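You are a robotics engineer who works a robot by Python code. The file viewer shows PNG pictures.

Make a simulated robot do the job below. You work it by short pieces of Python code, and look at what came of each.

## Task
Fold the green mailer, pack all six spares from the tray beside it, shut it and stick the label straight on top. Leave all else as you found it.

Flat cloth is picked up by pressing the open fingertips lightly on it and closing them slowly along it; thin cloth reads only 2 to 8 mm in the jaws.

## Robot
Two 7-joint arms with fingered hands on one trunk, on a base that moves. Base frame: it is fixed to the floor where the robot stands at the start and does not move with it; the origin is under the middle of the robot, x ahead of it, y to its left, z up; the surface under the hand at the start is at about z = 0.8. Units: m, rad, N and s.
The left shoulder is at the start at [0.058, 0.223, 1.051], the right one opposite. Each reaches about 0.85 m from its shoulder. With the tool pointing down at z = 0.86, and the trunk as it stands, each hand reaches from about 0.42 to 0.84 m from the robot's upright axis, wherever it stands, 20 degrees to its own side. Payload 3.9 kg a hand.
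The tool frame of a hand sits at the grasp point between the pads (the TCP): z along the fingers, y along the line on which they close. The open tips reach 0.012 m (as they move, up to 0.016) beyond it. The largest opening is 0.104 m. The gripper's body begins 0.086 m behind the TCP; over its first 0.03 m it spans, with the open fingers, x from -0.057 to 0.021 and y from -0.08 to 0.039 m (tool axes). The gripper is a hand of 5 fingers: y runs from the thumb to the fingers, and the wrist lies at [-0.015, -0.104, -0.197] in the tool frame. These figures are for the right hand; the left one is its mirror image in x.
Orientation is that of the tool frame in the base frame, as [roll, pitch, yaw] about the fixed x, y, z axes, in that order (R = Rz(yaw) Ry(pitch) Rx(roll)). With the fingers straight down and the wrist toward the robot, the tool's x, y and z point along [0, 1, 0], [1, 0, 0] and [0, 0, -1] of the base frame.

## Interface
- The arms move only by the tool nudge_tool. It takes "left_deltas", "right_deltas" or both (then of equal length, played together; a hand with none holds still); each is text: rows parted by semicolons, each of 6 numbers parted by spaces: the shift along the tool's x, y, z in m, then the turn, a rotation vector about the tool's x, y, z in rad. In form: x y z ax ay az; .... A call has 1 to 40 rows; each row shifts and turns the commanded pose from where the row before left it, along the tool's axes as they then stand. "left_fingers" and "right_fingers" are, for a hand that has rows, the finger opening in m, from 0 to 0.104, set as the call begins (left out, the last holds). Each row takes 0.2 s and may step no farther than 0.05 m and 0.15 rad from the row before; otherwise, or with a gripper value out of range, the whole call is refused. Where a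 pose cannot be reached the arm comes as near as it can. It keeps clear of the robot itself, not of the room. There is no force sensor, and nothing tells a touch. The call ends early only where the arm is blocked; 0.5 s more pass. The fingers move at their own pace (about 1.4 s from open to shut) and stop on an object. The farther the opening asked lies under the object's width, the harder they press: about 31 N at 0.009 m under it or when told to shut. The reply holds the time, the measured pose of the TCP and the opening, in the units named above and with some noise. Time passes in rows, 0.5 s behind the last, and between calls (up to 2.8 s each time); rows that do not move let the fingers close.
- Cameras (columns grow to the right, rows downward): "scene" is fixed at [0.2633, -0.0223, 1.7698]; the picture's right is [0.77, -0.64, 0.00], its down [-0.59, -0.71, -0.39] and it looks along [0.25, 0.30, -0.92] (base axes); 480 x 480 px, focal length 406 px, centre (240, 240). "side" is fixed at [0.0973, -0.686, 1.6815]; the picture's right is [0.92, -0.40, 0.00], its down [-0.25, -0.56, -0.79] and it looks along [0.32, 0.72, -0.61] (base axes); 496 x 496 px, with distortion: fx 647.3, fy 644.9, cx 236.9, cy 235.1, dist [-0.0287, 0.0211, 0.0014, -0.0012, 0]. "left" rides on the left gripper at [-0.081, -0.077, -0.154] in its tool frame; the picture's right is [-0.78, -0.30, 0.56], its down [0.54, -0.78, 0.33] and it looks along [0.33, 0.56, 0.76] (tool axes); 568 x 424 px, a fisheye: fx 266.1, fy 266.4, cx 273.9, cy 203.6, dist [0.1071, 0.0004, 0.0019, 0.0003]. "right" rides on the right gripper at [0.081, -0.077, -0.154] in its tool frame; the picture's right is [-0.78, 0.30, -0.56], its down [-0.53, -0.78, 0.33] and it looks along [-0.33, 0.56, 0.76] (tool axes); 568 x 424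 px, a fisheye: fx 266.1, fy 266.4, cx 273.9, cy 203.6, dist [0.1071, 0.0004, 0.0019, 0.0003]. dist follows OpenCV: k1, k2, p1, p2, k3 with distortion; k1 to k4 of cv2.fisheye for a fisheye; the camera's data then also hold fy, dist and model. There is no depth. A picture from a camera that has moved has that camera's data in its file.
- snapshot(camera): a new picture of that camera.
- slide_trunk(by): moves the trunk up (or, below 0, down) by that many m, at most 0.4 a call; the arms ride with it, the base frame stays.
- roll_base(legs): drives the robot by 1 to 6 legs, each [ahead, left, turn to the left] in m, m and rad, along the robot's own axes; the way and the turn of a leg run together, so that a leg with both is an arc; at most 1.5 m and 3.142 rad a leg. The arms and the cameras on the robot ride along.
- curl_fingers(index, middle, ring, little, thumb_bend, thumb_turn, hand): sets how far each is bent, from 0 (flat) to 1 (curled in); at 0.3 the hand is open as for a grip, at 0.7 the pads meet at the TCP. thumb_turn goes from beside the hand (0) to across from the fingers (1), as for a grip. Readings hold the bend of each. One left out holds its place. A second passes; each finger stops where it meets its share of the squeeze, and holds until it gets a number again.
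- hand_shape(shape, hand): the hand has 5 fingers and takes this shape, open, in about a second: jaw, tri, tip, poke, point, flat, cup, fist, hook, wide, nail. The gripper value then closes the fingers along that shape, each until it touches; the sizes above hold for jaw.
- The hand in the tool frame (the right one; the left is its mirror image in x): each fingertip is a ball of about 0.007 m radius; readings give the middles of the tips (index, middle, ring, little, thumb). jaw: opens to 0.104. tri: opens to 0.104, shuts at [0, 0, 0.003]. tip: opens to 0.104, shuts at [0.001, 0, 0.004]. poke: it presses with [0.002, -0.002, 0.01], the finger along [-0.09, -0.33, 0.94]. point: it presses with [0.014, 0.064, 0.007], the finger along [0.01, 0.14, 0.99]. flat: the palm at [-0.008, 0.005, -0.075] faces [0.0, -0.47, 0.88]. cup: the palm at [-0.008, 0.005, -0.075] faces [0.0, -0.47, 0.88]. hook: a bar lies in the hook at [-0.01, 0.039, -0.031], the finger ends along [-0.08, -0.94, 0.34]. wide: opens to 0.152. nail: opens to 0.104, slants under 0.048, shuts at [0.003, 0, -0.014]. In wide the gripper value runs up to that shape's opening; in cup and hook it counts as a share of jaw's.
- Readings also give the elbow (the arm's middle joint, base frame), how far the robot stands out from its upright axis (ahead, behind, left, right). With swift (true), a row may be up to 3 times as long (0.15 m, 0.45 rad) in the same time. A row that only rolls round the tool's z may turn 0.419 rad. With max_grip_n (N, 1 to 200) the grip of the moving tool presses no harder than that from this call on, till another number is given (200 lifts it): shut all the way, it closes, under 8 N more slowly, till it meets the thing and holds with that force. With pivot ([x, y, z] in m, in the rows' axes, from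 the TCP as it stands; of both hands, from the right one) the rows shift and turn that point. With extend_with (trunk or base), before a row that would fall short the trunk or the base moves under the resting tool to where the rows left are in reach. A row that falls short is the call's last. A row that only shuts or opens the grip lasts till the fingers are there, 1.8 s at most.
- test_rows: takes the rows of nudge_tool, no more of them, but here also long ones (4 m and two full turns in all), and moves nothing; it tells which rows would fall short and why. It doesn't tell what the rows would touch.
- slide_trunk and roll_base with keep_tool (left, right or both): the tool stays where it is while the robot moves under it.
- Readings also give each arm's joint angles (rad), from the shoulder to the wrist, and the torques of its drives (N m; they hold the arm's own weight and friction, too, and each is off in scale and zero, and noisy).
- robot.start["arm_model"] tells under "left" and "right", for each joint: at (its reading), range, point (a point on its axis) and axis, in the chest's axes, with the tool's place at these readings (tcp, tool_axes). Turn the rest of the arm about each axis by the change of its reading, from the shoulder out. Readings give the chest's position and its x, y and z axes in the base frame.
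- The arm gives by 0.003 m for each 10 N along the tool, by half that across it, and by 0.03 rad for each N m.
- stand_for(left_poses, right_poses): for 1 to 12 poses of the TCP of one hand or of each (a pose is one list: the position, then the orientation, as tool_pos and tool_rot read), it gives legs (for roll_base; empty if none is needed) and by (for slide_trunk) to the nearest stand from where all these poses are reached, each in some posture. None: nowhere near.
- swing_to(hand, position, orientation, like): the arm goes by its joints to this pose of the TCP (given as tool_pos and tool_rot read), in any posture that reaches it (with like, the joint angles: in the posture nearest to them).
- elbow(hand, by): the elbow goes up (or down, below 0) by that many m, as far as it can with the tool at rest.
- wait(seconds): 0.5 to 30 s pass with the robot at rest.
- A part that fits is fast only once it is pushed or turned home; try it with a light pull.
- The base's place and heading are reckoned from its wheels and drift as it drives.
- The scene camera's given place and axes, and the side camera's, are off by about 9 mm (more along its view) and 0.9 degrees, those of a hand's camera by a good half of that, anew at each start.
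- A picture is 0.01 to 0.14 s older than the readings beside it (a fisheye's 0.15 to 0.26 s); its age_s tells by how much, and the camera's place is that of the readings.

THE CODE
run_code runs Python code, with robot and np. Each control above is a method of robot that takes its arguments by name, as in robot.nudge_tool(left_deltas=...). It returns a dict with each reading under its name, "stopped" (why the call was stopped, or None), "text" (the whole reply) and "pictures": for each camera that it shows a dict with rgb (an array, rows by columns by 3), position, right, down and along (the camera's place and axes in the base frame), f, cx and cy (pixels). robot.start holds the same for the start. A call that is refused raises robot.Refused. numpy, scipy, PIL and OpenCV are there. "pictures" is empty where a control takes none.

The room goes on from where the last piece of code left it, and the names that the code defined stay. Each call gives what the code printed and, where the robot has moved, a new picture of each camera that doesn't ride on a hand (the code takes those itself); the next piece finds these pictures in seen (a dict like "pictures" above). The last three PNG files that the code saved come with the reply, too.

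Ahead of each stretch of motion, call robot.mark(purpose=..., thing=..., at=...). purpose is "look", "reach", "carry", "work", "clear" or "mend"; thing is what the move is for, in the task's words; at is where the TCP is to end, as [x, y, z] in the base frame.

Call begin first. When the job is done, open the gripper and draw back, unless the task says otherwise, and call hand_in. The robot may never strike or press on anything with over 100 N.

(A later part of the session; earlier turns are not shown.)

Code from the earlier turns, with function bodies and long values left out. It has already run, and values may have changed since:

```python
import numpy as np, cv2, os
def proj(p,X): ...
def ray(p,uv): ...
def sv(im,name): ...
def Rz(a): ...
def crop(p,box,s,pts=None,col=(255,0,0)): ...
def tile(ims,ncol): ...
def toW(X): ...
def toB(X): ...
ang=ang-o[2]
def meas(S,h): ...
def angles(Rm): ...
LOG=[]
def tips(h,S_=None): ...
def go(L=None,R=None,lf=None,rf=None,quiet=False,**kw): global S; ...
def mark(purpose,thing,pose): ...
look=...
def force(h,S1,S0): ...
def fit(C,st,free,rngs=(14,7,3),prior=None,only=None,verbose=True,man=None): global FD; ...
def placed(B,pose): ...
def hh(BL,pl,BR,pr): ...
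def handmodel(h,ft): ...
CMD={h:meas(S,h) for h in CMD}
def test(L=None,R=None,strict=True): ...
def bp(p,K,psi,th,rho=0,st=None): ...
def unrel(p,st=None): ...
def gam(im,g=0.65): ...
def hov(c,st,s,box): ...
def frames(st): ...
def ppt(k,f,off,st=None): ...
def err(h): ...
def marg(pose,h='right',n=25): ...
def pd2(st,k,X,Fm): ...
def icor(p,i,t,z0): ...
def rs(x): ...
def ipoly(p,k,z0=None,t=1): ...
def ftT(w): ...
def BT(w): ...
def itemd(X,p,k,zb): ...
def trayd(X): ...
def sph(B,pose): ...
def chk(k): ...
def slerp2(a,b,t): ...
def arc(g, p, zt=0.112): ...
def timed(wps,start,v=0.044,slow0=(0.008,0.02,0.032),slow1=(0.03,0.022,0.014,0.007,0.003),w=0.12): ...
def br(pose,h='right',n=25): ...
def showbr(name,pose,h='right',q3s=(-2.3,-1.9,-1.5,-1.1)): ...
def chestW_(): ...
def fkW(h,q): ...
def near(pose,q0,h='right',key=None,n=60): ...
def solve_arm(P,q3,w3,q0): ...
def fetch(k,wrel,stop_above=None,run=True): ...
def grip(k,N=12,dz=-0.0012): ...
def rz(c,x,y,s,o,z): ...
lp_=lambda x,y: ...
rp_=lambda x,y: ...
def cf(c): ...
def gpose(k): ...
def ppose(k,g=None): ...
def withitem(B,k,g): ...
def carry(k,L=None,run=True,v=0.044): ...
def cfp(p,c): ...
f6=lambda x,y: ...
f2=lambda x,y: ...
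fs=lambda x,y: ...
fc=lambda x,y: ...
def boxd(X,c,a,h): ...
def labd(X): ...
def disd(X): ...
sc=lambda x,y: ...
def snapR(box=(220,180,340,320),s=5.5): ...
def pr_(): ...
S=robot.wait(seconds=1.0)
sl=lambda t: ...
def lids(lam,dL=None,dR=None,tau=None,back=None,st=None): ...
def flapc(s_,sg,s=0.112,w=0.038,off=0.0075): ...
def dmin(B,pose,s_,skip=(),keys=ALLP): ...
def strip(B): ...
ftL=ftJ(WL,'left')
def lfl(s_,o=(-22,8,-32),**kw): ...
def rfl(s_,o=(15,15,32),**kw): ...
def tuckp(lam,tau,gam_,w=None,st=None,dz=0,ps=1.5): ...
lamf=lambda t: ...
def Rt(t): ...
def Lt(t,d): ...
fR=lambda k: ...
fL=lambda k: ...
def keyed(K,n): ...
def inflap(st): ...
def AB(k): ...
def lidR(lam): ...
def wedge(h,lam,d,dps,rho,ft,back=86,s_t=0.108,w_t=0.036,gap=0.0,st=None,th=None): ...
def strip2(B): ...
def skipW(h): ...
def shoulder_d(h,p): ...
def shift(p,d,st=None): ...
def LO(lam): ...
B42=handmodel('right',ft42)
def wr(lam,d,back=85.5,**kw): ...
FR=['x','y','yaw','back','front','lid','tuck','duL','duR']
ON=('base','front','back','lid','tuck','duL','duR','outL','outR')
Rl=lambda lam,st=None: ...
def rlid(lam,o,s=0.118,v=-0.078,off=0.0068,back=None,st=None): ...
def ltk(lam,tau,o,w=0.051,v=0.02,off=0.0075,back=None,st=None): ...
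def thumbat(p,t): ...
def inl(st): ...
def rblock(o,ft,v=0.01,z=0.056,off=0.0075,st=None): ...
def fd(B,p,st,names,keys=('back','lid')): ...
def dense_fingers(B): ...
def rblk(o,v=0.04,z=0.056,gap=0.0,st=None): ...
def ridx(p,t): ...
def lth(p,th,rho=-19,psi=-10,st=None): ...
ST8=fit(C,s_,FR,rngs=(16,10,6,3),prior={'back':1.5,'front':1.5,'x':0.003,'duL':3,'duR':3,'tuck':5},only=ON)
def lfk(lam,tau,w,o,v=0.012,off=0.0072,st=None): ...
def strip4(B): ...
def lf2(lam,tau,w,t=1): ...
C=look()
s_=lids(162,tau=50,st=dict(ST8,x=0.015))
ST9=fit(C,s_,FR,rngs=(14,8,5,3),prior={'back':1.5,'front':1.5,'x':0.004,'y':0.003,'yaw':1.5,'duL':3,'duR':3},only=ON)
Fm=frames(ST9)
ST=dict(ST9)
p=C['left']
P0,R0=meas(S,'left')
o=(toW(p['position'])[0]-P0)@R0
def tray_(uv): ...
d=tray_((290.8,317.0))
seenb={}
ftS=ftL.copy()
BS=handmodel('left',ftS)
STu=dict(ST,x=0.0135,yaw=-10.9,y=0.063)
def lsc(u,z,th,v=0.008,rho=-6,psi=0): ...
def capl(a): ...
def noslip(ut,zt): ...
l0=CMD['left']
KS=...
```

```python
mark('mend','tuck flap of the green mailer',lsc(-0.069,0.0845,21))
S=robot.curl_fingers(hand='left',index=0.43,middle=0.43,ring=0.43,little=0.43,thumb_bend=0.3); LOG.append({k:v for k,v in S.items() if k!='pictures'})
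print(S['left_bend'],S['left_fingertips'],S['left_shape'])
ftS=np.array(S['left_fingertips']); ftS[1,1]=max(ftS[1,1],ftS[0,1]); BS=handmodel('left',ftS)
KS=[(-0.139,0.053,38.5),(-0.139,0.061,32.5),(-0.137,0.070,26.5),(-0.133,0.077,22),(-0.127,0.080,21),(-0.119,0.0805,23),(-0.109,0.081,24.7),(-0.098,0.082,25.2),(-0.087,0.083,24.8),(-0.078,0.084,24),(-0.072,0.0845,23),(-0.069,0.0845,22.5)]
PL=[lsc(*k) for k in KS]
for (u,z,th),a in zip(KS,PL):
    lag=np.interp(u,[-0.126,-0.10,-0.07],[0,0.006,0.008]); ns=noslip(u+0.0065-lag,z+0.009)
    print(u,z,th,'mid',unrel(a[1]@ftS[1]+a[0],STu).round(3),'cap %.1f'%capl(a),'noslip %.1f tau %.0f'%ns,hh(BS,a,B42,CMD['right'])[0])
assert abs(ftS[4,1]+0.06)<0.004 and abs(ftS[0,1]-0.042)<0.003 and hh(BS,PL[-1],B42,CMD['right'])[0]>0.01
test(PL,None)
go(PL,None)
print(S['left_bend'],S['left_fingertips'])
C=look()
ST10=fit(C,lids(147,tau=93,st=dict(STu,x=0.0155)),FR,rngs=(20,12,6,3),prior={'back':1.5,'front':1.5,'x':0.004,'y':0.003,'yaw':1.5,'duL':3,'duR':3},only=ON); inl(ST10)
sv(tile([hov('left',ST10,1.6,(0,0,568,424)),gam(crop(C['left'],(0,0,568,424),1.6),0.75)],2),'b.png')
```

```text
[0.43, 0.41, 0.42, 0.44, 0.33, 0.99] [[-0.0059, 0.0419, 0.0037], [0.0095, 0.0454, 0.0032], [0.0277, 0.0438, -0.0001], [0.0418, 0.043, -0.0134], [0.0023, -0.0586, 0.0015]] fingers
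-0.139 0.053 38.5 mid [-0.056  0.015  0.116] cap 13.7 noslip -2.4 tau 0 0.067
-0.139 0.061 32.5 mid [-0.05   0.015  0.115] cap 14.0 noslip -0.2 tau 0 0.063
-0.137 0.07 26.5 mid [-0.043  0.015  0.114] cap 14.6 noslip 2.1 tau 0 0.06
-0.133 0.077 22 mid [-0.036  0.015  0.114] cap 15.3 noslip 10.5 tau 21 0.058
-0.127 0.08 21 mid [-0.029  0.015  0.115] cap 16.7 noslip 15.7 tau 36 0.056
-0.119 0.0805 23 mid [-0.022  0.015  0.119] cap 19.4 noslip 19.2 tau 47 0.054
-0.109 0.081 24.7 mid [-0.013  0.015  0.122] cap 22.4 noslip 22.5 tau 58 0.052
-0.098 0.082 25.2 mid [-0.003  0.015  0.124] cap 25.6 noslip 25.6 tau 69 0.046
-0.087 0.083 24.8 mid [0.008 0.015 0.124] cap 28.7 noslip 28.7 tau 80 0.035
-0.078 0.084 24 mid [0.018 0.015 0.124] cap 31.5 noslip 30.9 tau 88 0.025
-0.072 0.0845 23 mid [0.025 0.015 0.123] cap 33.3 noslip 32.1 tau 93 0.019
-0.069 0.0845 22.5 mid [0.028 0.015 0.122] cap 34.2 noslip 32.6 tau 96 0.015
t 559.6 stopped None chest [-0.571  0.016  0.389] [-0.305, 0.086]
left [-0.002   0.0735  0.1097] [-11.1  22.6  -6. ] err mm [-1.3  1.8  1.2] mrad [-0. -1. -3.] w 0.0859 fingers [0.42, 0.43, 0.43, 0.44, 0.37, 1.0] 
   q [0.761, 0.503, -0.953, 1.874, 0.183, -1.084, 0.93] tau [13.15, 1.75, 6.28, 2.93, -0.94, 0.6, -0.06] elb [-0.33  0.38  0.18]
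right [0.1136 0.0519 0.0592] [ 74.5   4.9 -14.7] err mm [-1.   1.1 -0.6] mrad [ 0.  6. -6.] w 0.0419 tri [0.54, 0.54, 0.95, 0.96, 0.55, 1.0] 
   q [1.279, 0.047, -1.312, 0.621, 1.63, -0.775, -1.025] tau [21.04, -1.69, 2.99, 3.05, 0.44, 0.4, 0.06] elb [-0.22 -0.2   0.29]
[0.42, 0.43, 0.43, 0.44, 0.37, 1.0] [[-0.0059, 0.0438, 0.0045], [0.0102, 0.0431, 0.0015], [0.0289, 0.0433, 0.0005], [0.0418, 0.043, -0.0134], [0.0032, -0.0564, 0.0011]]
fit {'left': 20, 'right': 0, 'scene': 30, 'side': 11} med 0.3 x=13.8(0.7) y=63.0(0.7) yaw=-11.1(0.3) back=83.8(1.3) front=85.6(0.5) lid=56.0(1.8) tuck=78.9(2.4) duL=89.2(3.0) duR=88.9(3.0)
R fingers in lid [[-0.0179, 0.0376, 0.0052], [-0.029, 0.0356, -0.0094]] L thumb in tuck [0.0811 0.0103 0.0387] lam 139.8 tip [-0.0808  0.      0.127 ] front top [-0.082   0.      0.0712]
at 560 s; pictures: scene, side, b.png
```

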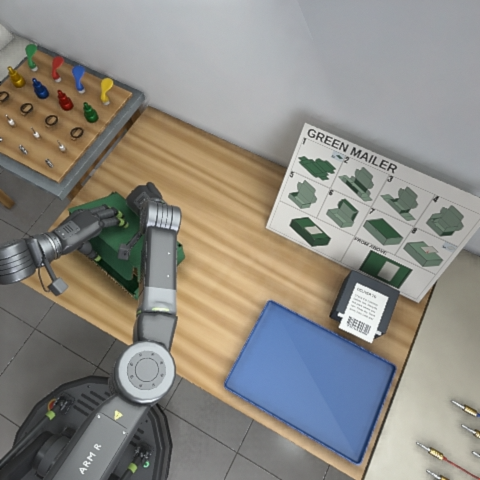

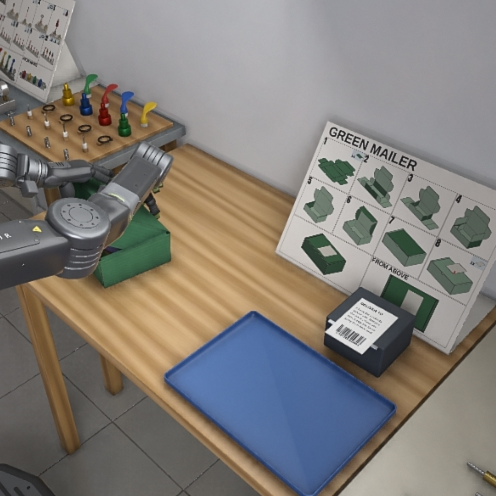

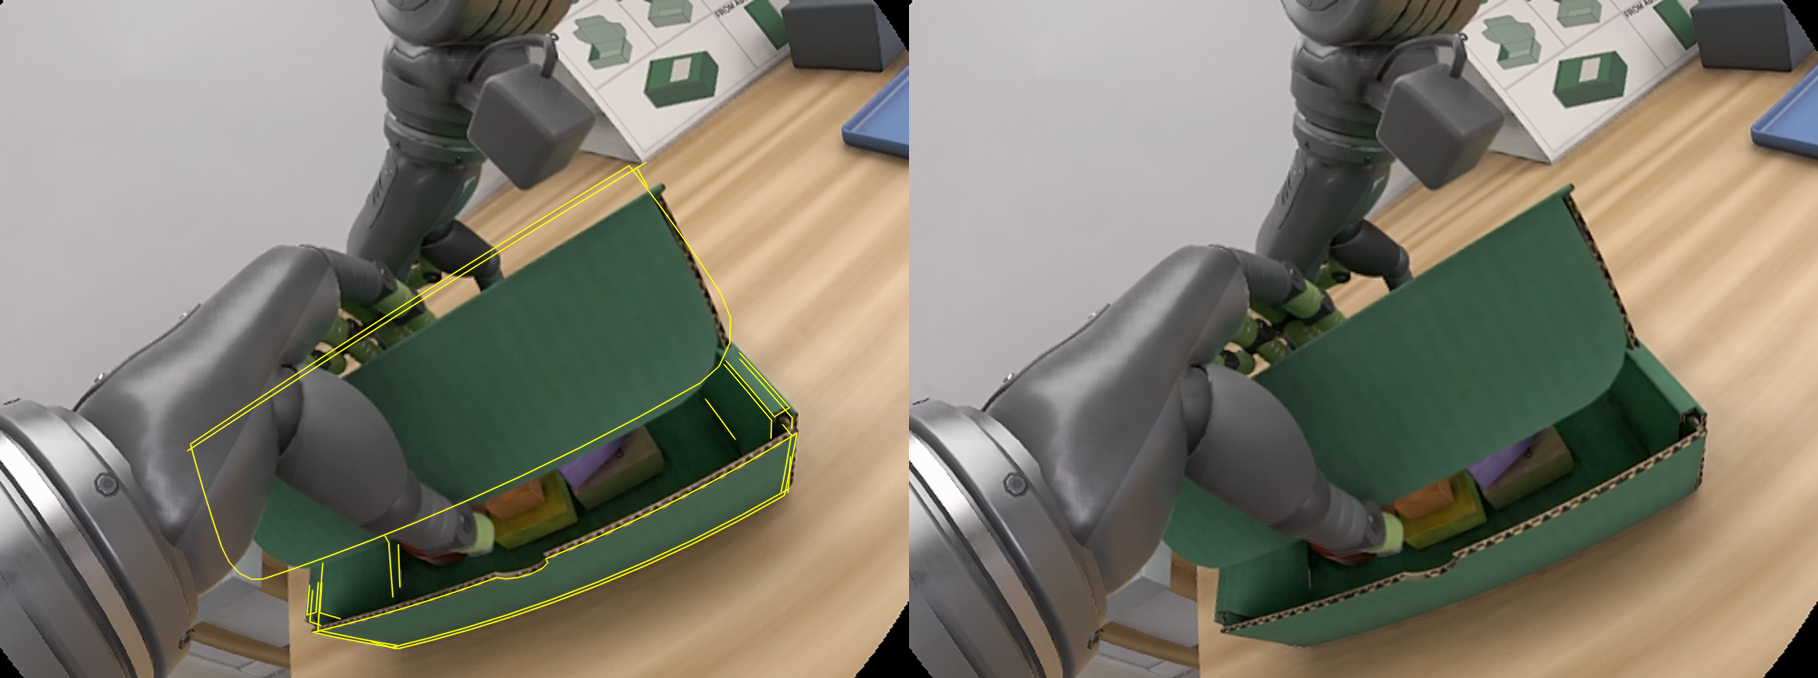

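```python
best=None
for lam,tau in[(145,96),(144,100)]:
    s_=fit(C,lids(lam,tau=tau,st=ST10),FR,rngs=(10,6,3),prior={'back':1.5,'front':1.5,'x':0.003,'y':0.003,'yaw':1.5,'duL':3,'duR':3},only=ON,man=[('left','lid',(0.2975,-0.1075),np.array([413.6,116.5]))]); inl(s_)
ST10=s_
sv(tile([hov('left',ST10,2.5,(130,80,520,424)),hov('scene',ST10,5,(30,170,200,310))],2),'b.png')
Fm=frames(ST10); print('fingers in lid',((tips('left')[:4]-Fm['lid'][1])@Fm['lid'][0]-[0.1478,0,0]).round(4).tolist()); print(unrel(tips('left'),ST10).round(4).tolist())
```

```text
fit {'left': 20, 'right': 0, 'scene': 31, 'side': 12} med 0.29 x=13.8(0.7) y=63.1(0.7) yaw=-11.1(0.3) back=84.0(1.1) front=85.5(0.5) lid=59.6(1.4) tuck=84.3(1.8) duL=89.2(3.0) duR=88.9(3.0)
R fingers in lid [[-0.0179, 0.0374, 0.0062], [-0.0299, 0.0354, -0.0077]] L thumb in tuck [0.0759 0.0102 0.0249] lam 143.6 tip [-0.0802 -0.      0.1115] front top [-0.0821  0.      0.0712]
fit {'left': 20, 'right': 0, 'scene': 23, 'side': 12} med 0.32 x=13.6(0.8) y=63.2(0.7) yaw=-11.0(0.3) back=83.7(1.1) front=85.6(0.6) lid=59.9(1.3) tuck=100.5(1.8) duL=89.2(3.0) duR=87.6(2.8)
R fingers in lid [[-0.0178, 0.0374, 0.0063], [-0.0298, 0.0353, -0.0077]] L thumb in tuck [0.0798 0.0103 0.0026] lam 143.7 tip [-0.0646 -0.      0.1012] front top [-0.0819 -0.      0.0712]
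fingers in lid [[0.0788, 0.0008, -0.0065], [0.0803, 0.0171, -0.0066], [0.0793, 0.0358, -0.0063], [0.0902, 0.0501, -0.0125]]
[[0.0247, 0.0008, 0.1229], [0.0235, 0.0171, 0.1239], [0.0241, 0.0358, 0.123], [0.019, 0.0501, 0.1345], [-0.0688, 0.0103, 0.0867]]
at 560 s; pictures: b.png
```

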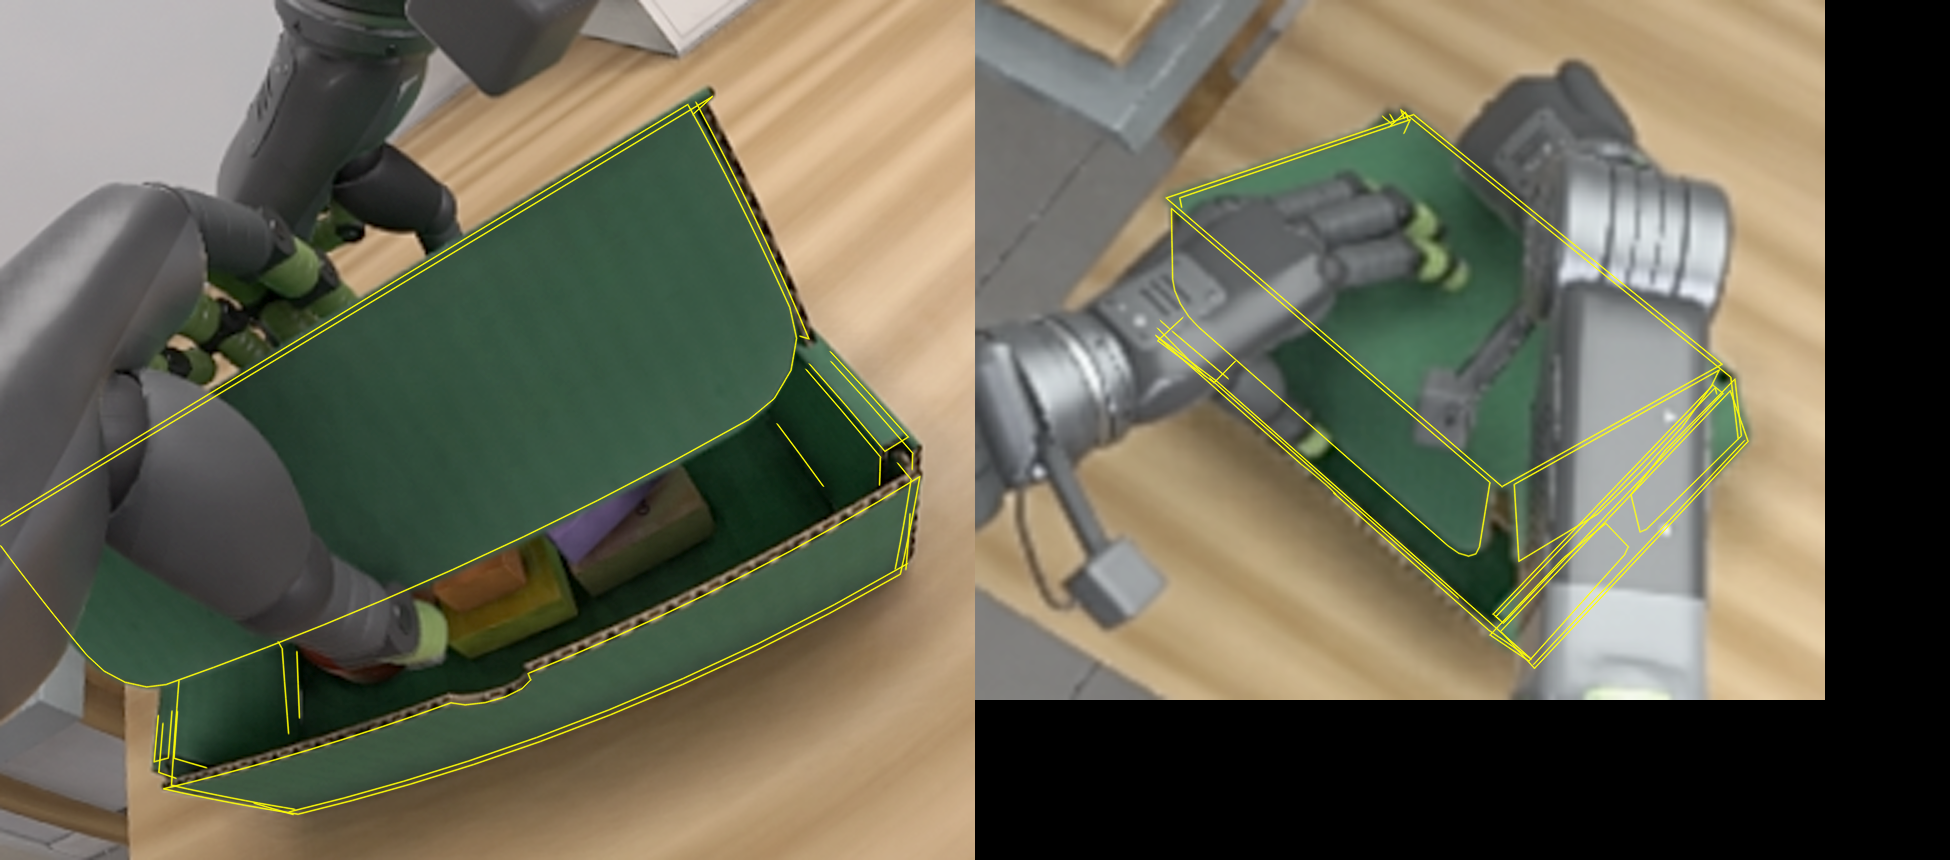

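```python
ST=dict(ST10); STu=dict(ST)
ftS=np.array(S['left_fingertips']); ftS[:3,2]=[0.0038,0.003,0.0]; BS=handmodel('left',ftS)
l0=CMD['left']; print(unrel(ftS@l0[1].T+l0[0],STu).round(4).tolist(),angles(l0[1]))
KS=[(-0.069,0.085,21),(-0.071,0.0845,18.5),(-0.073,0.084,15.5),(-0.075,0.0835,12.5),(-0.0765,0.083,9.5),(-0.0775,0.083,7),(-0.078,0.083,5.3),(-0.078,0.083,4.7)]
PL=[lsc(*k,v=0.009) for k in KS]
for (u,z,th),a in zip(KS,PL):
    lam=180-capl(a)-2
    f=lambda tau: pd2(lids(lam,tau=tau),'tuck',placed(BS,a)['thumb_tip'],frames(lids(lam,tau=tau))).min()
    ta=[t for t in np.arange(70,110,0.5) if f(t)<0.0]; tau=max(ta) if ta else 97
    s_=lids(lam,tau=tau)
    print(u,z,th,'cap %.1f'%capl(a),'tau',tau,'tip',ppt('tuck',(0.3625,0),0,s_).round(3),hh(BS,a,B42,CMD['right']),round(marg(a,'left')[0],2),dmin({k:v for k,v in BS.items() if k in('thumb','thumb_tip','palm')},a,s_,skip=[('thumb_tip','tuck')]))
test(PL,None,strict=False)
```

```text
[[0.0261, -0.0005, 0.1224], [0.0257, 0.0156, 0.1213], [0.0255, 0.0345, 0.1223], [0.0206, 0.0487, 0.1333], [-0.0672, 0.0086, 0.0856]] [-10.9  22.5  -6. ]
-0.069 0.085 21 cap 32.3 tau 97 tip [-0.069 -0.     0.098] (0.018, 'index', 'palm') 0.66 (-0.0048, 'thumb', 'tuck')
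-0.071 0.0845 18.5 cap 29.0 tau 105.0 tip [-0.062  0.     0.085] (0.018, 'middle', 'palm') 0.68 (0.0062, 'thumb', 'tuck')
-0.073 0.084 15.5 cap 24.8 tau 102.0 tip [-0.066 -0.     0.076] (0.018, 'middle', 'palm') 0.7 (0.0057, 'thumb', 'tuck')
-0.075 0.0835 12.5 cap 20.3 tau 98.0 tip [-0.07  -0.     0.065] (0.017, 'middle', 'palm') 0.72 (0.005, 'thumb', 'tuck')
-0.0765 0.083 9.5 cap 15.6 tau 93.0 tip [-0.075 -0.     0.053] (0.017, 'middle', 'palm') 0.75 (0.0041, 'thumb', 'tuck')
-0.0775 0.083 7 cap 11.9 tau 88.0 tip [-0.079 -0.     0.044] (0.017, 'middle', 'palm') 0.78 (0.004, 'thumb', 'tuck')
-0.078 0.083 5.3 cap 9.3 tau 83.0 tip [-0.083 -0.     0.039] (0.017, 'middle', 'palm') 0.8 (0.0041, 'thumb', 'tuck')
-0.078 0.083 4.7 cap 8.4 tau 81.0 tip [-0.085 -0.     0.037] (0.018, 'middle', 'palm') 0.81 (0.0042, 'thumb_tip', 'front')
every row is in reach
at 560 s; pictures: scene, side
```

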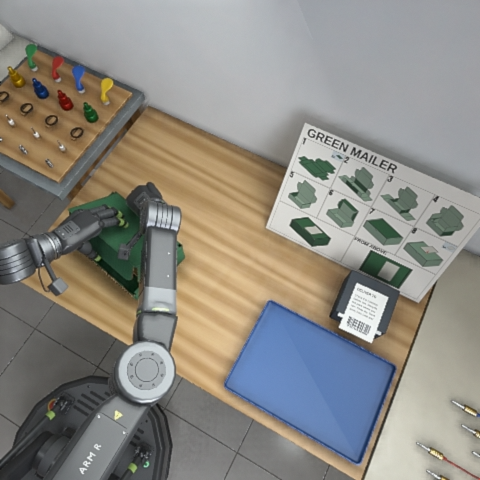

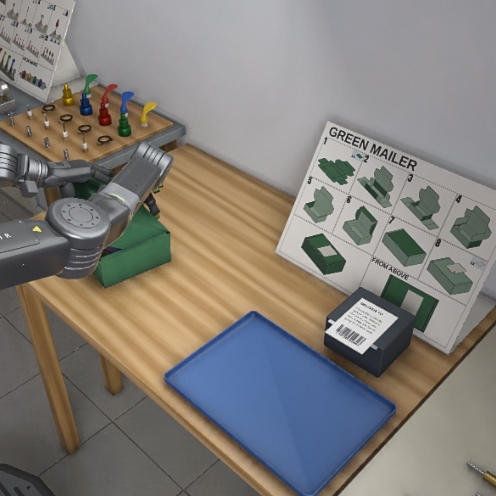

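```python
KS=[(-0.069,0.085,21.3),(-0.071,0.0845,18.8),(-0.073,0.084,15.8),(-0.075,0.0835,12.8),(-0.0765,0.083,10),(-0.0775,0.083,8),(-0.078,0.083,7)]
PL=[lsc(*k,v=0.009) for k in KS]
test(PL,None)
mark('work','lid of the green mailer',PL[-1])
go(PL,None)
print(S['left_bend'],S['left_fingertips'])
C=look()
ST11=fit(C,lids(164,tau=90),FR,rngs=(16,10,6,3),prior={'back':1.5,'front':1.5,'x':0.004,'y':0.003,'yaw':1.5,'duL':3,'duR':3,'tuck':8},only=ON); inl(ST11)
sv(tile([hov('left',ST11,1.6,(0,0,568,424)),gam(crop(C['left'],(0,0,568,424),1.6),0.75)],2),'b.png')
```

```text
t 561.7 stopped None chest [-0.571  0.016  0.389] [-0.305, 0.086]
left [-0.0074  0.0736  0.0963] [-11.3   7.7  -6. ] err mm [-0.4  0.4  5. ] mrad [ -2. -13.  -4.] w 0.0817 fingers [0.43, 0.43, 0.44, 0.44, 0.37, 1.0] 
   q [0.867, 0.452, -0.953, 1.761, 0.463, -1.253, 0.826] tau [10.6, 1.45, 4.06, 1.95, 0.25, -0.35, -0.02] elb [-0.3   0.37  0.2 ]
right [0.1137 0.0519 0.0592] [ 74.6   4.9 -14.7] err mm [-0.9  1.1 -0.6] mrad [-0.  5. -5.] w 0.042 tri [0.54, 0.54, 0.95, 0.96, 0.54, 1.0] 
   q [1.279, 0.047, -1.312, 0.621, 1.628, -0.775, -1.023] tau [21.47, -2.34, 3.08, 2.24, 0.49, 0.39, 0.05] elb [-0.22 -0.2   0.29]
[0.43, 0.43, 0.44, 0.44, 0.37, 1.0] [[-0.0062, 0.042, 0.0041], [0.0114, 0.0421, 0.0027], [0.0286, 0.0426, -0.0006], [0.0418, 0.043, -0.0134], [0.0079, -0.0533, 0.0011]]
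fit {'left': 14, 'right': 0, 'scene': 27, 'side': 12} med 0.32 x=12.2(0.8) y=62.0(0.9) yaw=-11.1(0.4) back=85.1(1.0) front=85.7(0.5) lid=74.9(1.5) tuck=92.5(1.5) duL=89.2(3.0) duR=88.2(2.9)
R fingers in lid [[-0.0181, 0.0388, 0.0102], [-0.0335, 0.0368, 0.0002]] L thumb in tuck [ 0.0382  0.0156 -0.0046] lam 160.0 tip [-0.0777 -0.      0.0603] front top [-0.0818 -0.      0.0712]
at 562 s; pictures: scene, side, b.png
```

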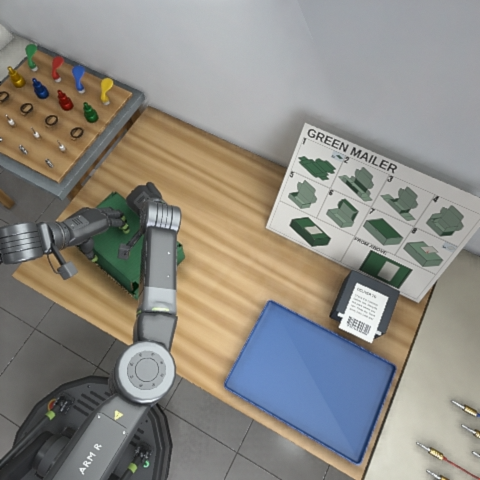

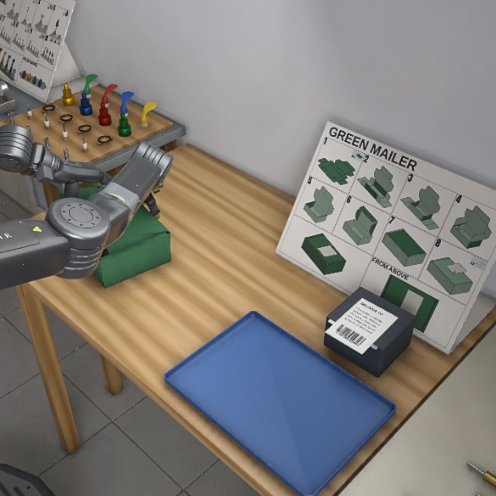

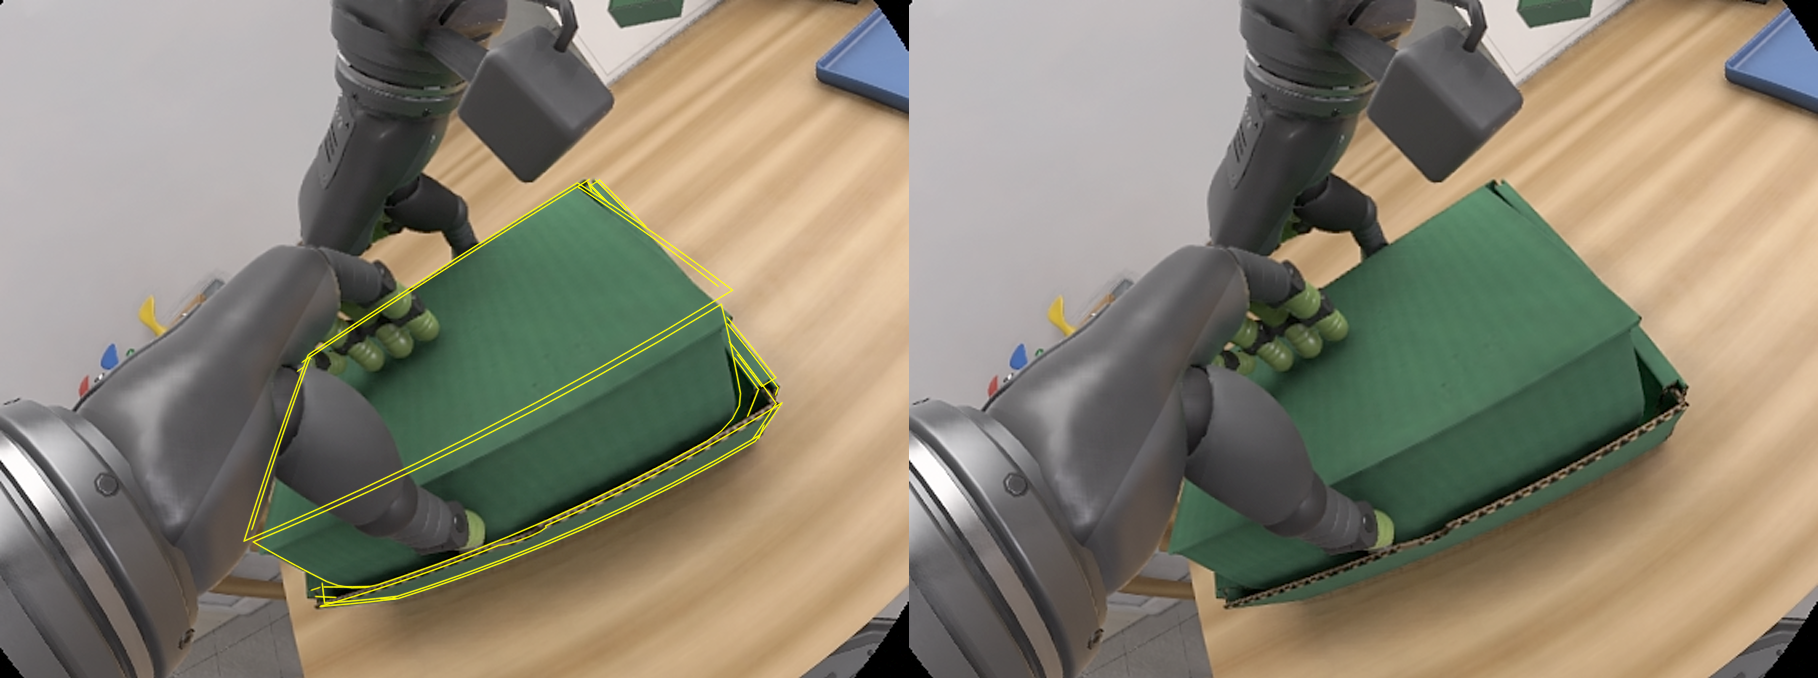

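```python
ST11=fit(C,lids(165,tau=95,st=ST11),FR,rngs=(8,5,3),prior={'back':1.5,'front':1.5,'x':0.003,'y':0.003,'yaw':1.5,'duL':3,'duR':3,'tuck':8},only=ON,man=[('left','lid',(0.2975,-0.1075),np.array([456.5,198.5]))]); inl(ST11)
sv(tile([hov('left',ST11,2.6,(140,100,510,400)),gam(crop(C['left'],(140,100,510,400),2.6),0.75)],2),'b.png')
Fm=frames(ST11); print('fingers in lid',((tips('left')[:4]-Fm['lid'][1])@Fm['lid'][0]-[0.1478,0,0]).round(4).tolist()); print(unrel(tips('left'),ST11).round(4).tolist())
print(force('left',S,LOG[-2]))
```

```text
fit {'left': 17, 'right': 0, 'scene': 21, 'side': 13} med 0.31 x=12.9(0.7) y=63.7(0.6) yaw=-11.1(0.3) back=84.6(0.7) front=84.9(0.6) lid=79.2(1.2) tuck=91.8(1.3) duL=89.2(3.0) duR=88.2(3.0)
R fingers in lid [[-0.0164, 0.037, 0.0116], [-0.0325, 0.035, 0.0026]] L thumb in tuck [ 0.0282  0.0137 -0.0069] lam 163.8 tip [-0.0768 -0.      0.0499] front top [-0.0828 -0.      0.0711]
fingers in lid [[0.0681, -0.0009, -0.0088], [0.0678, 0.0167, -0.0085], [0.0679, 0.0342, -0.0101], [0.0721, 0.0486, -0.0206]]
[[0.0203, -0.0009, 0.0985], [0.0205, 0.0167, 0.0981], [0.0208, 0.0342, 0.0997], [0.0197, 0.0486, 0.111], [-0.0743, 0.0137, 0.0872]]
[-4.3  0.  -4.8]
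at 562 s; pictures: b.png
```

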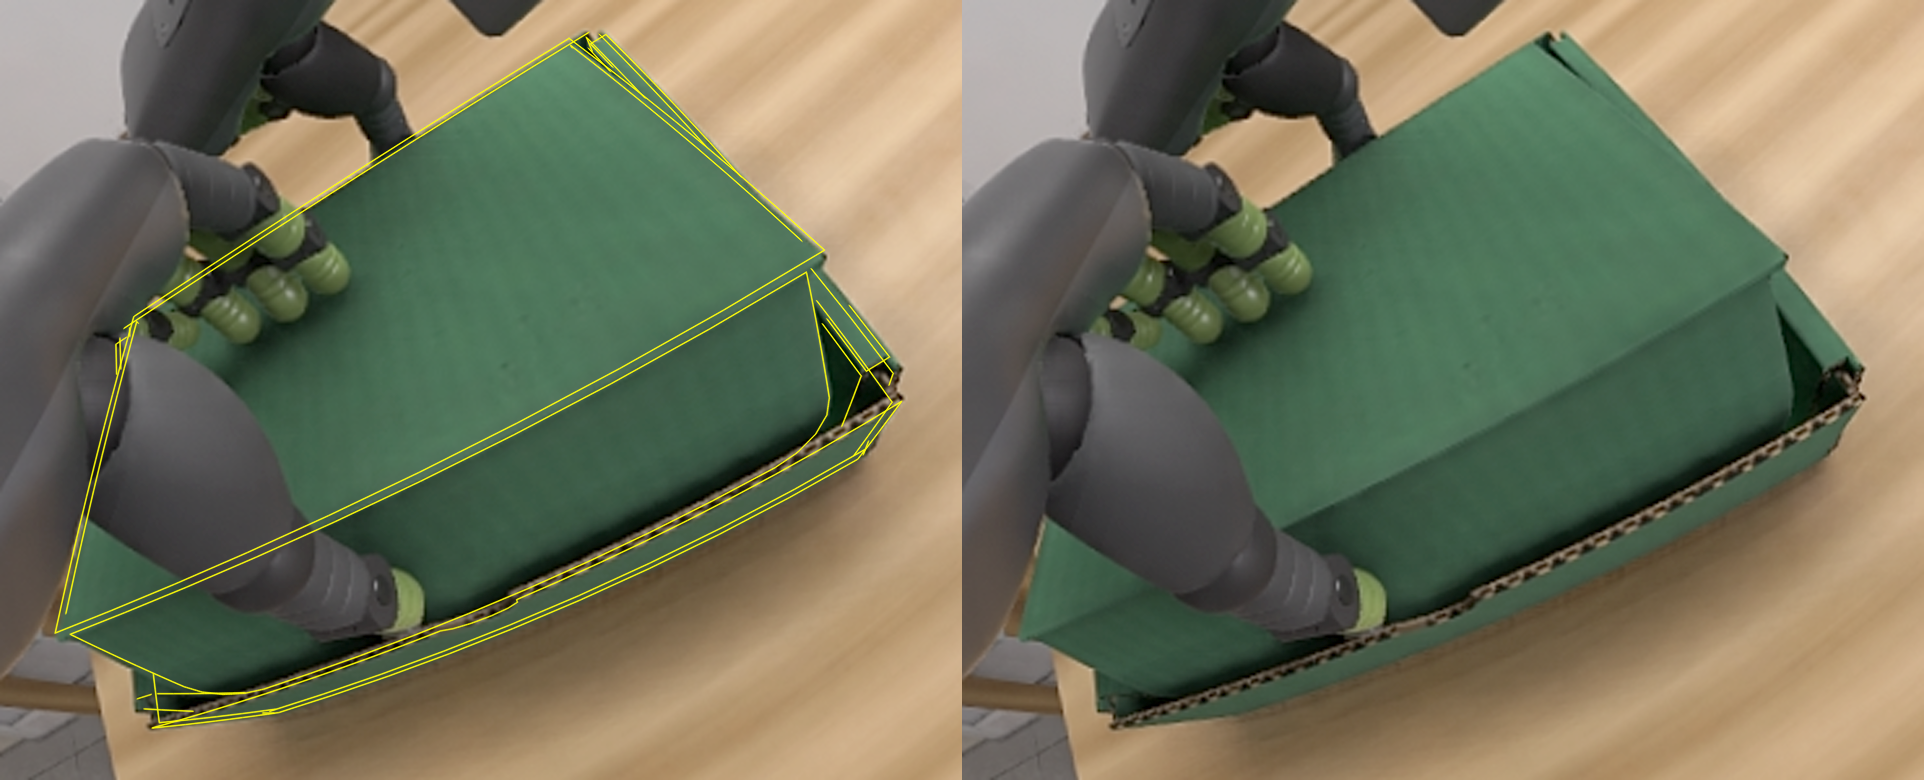

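```python
ST=dict(ST11); STu=dict(ST)
def lpr(u,z,th,v=0.016,rho=-4,psi=0): return bp((u,v,z),ftS[1],psi,th,rho,st=STu)
l0=CMD['left']; print(unrel(ftS@l0[1].T+l0[0],STu).round(4).tolist())
KS=[(0.018,0.0925,5.5),(0.013,0.091,3),(0.008,0.0875,0.5),(0.005,0.083,-2),(0.004,0.0785,-4),(0.004,0.075,-5),(0.004,0.073,-5.5)]
PL=[lpr(*k) for k in KS]
for k,a in zip(KS,PL): print(k,unrel(a[1]@ftS[4]+a[0],STu).round(3),hh(BS,a,B42,CMD['right']),round(marg(a,'left')[0],2))
assert min(hh(BS,a,B42,CMD['right'])[0] for a in PL)>0.012
test(PL,None)
mark('work','lid of the green mailer',PL[-1])
Sx=S
go(PL,None)
print(S['left_bend'],S['left_fingertips'],force('left',S,LOG[-3]))
C=look()
ST12=fit(C,lids(179,tau=85),FR,rngs=(16,10,6,3),prior={'back':2,'front':2,'x':0.004,'y':0.003,'yaw':1.5,'duL':3,'duR':3,'tuck':4},only=ON); inl(ST12)
sv(tile([hov('left',ST12,1.6,(0,0,568,424)),gam(crop(C['left'],(0,0,568,424),1.6),0.75)],2),'b.png'); print(unrel(tips('left'),ST12).round(4).tolist())
```

```text
[[0.0225, -0.0007, 0.0935], [0.0219, 0.0154, 0.0925], [0.0219, 0.0343, 0.0936], [0.0202, 0.0485, 0.1054], [-0.0772, 0.0085, 0.083]]
(0.018, 0.0925, 5.5) [-0.081  0.009  0.085] (0.02, 'middle', 'palm') 0.78
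(0.013, 0.091, 3) [-0.086  0.009  0.088] (0.024, 'middle', 'palm') 0.78
(0.008, 0.0875, 0.5) [-0.092  0.009  0.089] (0.029, 'middle', 'palm') 0.8
(0.005, 0.083, -2) [-0.094  0.009  0.089] (0.032, 'middle', 'palm') 0.82
(0.004, 0.0785, -4) [-0.095  0.009  0.088] (0.034, 'middle', 'palm') 0.85
(0.004, 0.075, -5) [-0.095  0.009  0.086] (0.035, 'middle', 'palm') 0.86
(0.004, 0.073, -5.5) [-0.095  0.009  0.085] (0.036, 'middle', 'palm') 0.87
t 563.5 stopped None chest [-0.571  0.017  0.388] [-0.305, 0.086]
left [-0.024   0.0782  0.0866] [-11.2  -5.   -3.7] err mm [-0.2  1.2  5.8] mrad [  3. -10.  -2.] w 0.0857 fingers [0.43, 0.45, 0.43, 0.44, 0.34, 1.0] 
   q [0.948, 0.405, -0.974, 1.669, 0.632, -1.431, 0.777] tau [12.11, 1.57, 4.33, 1.24, -0.64, 0.19, -0.02] elb [-0.28  0.35  0.21]
right [0.1132 0.0518 0.0594] [ 74.6   4.9 -14.7] err mm [-1.4  1.1 -0.4] mrad [-0.  5. -5.] w 0.0421 tri [0.54, 0.54, 0.95, 0.96, 0.54, 1.0] 
   q [1.281, 0.047, -1.314, 0.625, 1.628, -0.777, -1.021] tau [21.71, -2.75, 3.35, 2.76, 0.58, 0.28, 0.03] elb [-0.21 -0.2   0.29]
[0.43, 0.45, 0.43, 0.44, 0.34, 1.0] [[-0.007, 0.041, 0.004], [0.0116, 0.0398, 0.0038], [0.0267, 0.0427, -0.0001], [0.0418, 0.043, -0.0134], [0.0068, -0.0586, 0.0004]] [ 0.3 -0.3 -5.4]
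fit {'left': 0, 'right': 10, 'scene': 16, 'side': 23} med 0.27 x=15.2(1.1) y=59.3(1.1) yaw=-13.1(0.4) back=81.3(1.1) front=85.3(1.1) lid=106.8(1.8) tuck=85.0(4.0) duL=89.1(3.0) duR=86.6(2.8)
R fingers in lid [[-0.0013, 0.0439, 0.0153], [-0.0197, 0.0425, 0.0139]] L thumb in tuck [-0.0436  0.0144 -0.0378] lam 188.1 tip [-0.0574 -0.     -0.0155] front top [-0.0823  0.      0.0712]
[[-0.0016, 0.0037, 0.0795], [-0.0035, 0.0222, 0.0786], [-0.0009, 0.0376, 0.0813], [-0.0001, 0.0536, 0.0935], [-0.101, 0.0144, 0.0908]]
at 564 s; pictures: scene, side, b.png
```

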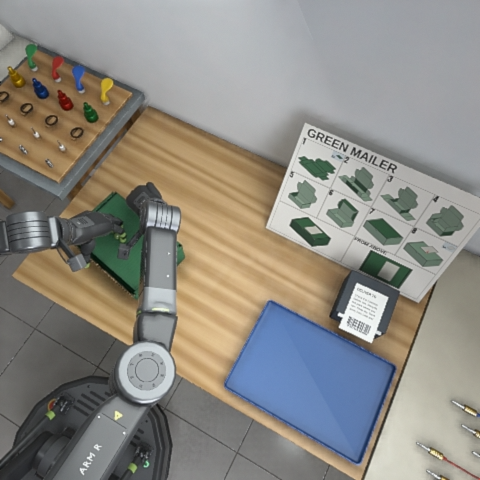

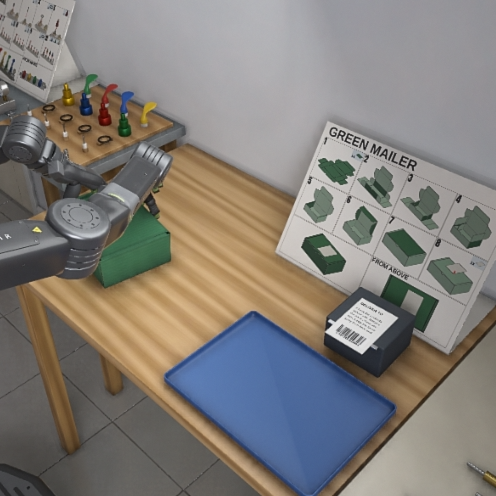

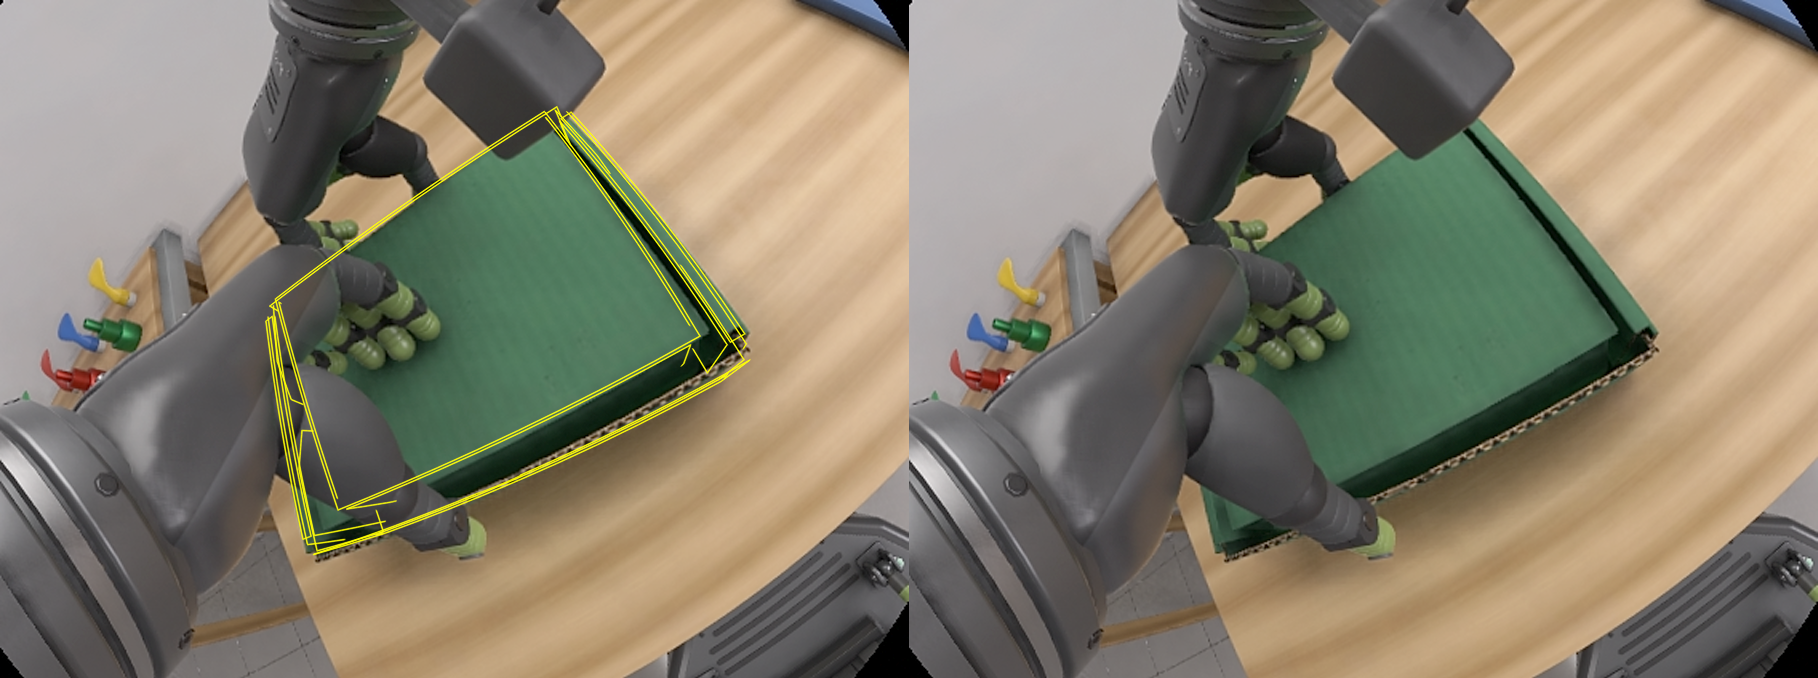

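```python
l0=CMD['left']
PL=[lpr(0.004,0.078,-4.5),lpr(0.003,0.087,-3),lpr(0.0,0.099,0),lpr(-0.005,0.110,3),lpr(-0.008,0.115,4.5)]
test(PL,None)
mark('clear','lid of the green mailer',PL[-1])
go(PL,None)
C=look()
s_=lids(179,tau=83,st=ST11)
sv(tile([hov('left',s_,1.6,(0,0,568,424)),gam(crop(C['left'],(0,0,568,424),1.6),0.75)],2),'b.png')
sv(tile([gam(crop(C['side'],(40,170,190,300),6),0.75),gam(crop(C['right'],(0,0,568,424),1.6),0.75)],2),'a.png')
```

```text
t 565.1 stopped None chest [-0.569  0.015  0.39 ] [-0.305, 0.086]
left [-0.0373  0.0808  0.1165] [-11.    4.6  -3.8] err mm [-1.   1.2  1.2] mrad [ 3. -3.  3.] w 0.0859 fingers [0.43, 0.39, 0.43, 0.44, 0.34, 1.0] 
   q [0.902, 0.478, -0.96, 1.88, 0.506, -1.417, 0.864] tau [14.06, 0.66, 6.21, 3.37, -0.48, 0.61, -0.04] elb [-0.3   0.38  0.21]
right [0.114  0.0521 0.059 ] [ 74.7   4.9 -14.7] err mm [-0.7  1.3 -0.8] mrad [-0.  5. -3.] w 0.0422 tri [0.54, 0.54, 0.95, 0.96, 0.54, 1.0] 
   q [1.281, 0.051, -1.314, 0.63, 1.627, -0.777, -1.016] tau [21.97, -2.05, 3.61, 2.16, 0.41, 0.48, 0.07] elb [-0.21 -0.2   0.29]
at 565 s; pictures: scene, side, b.png, a.png
```

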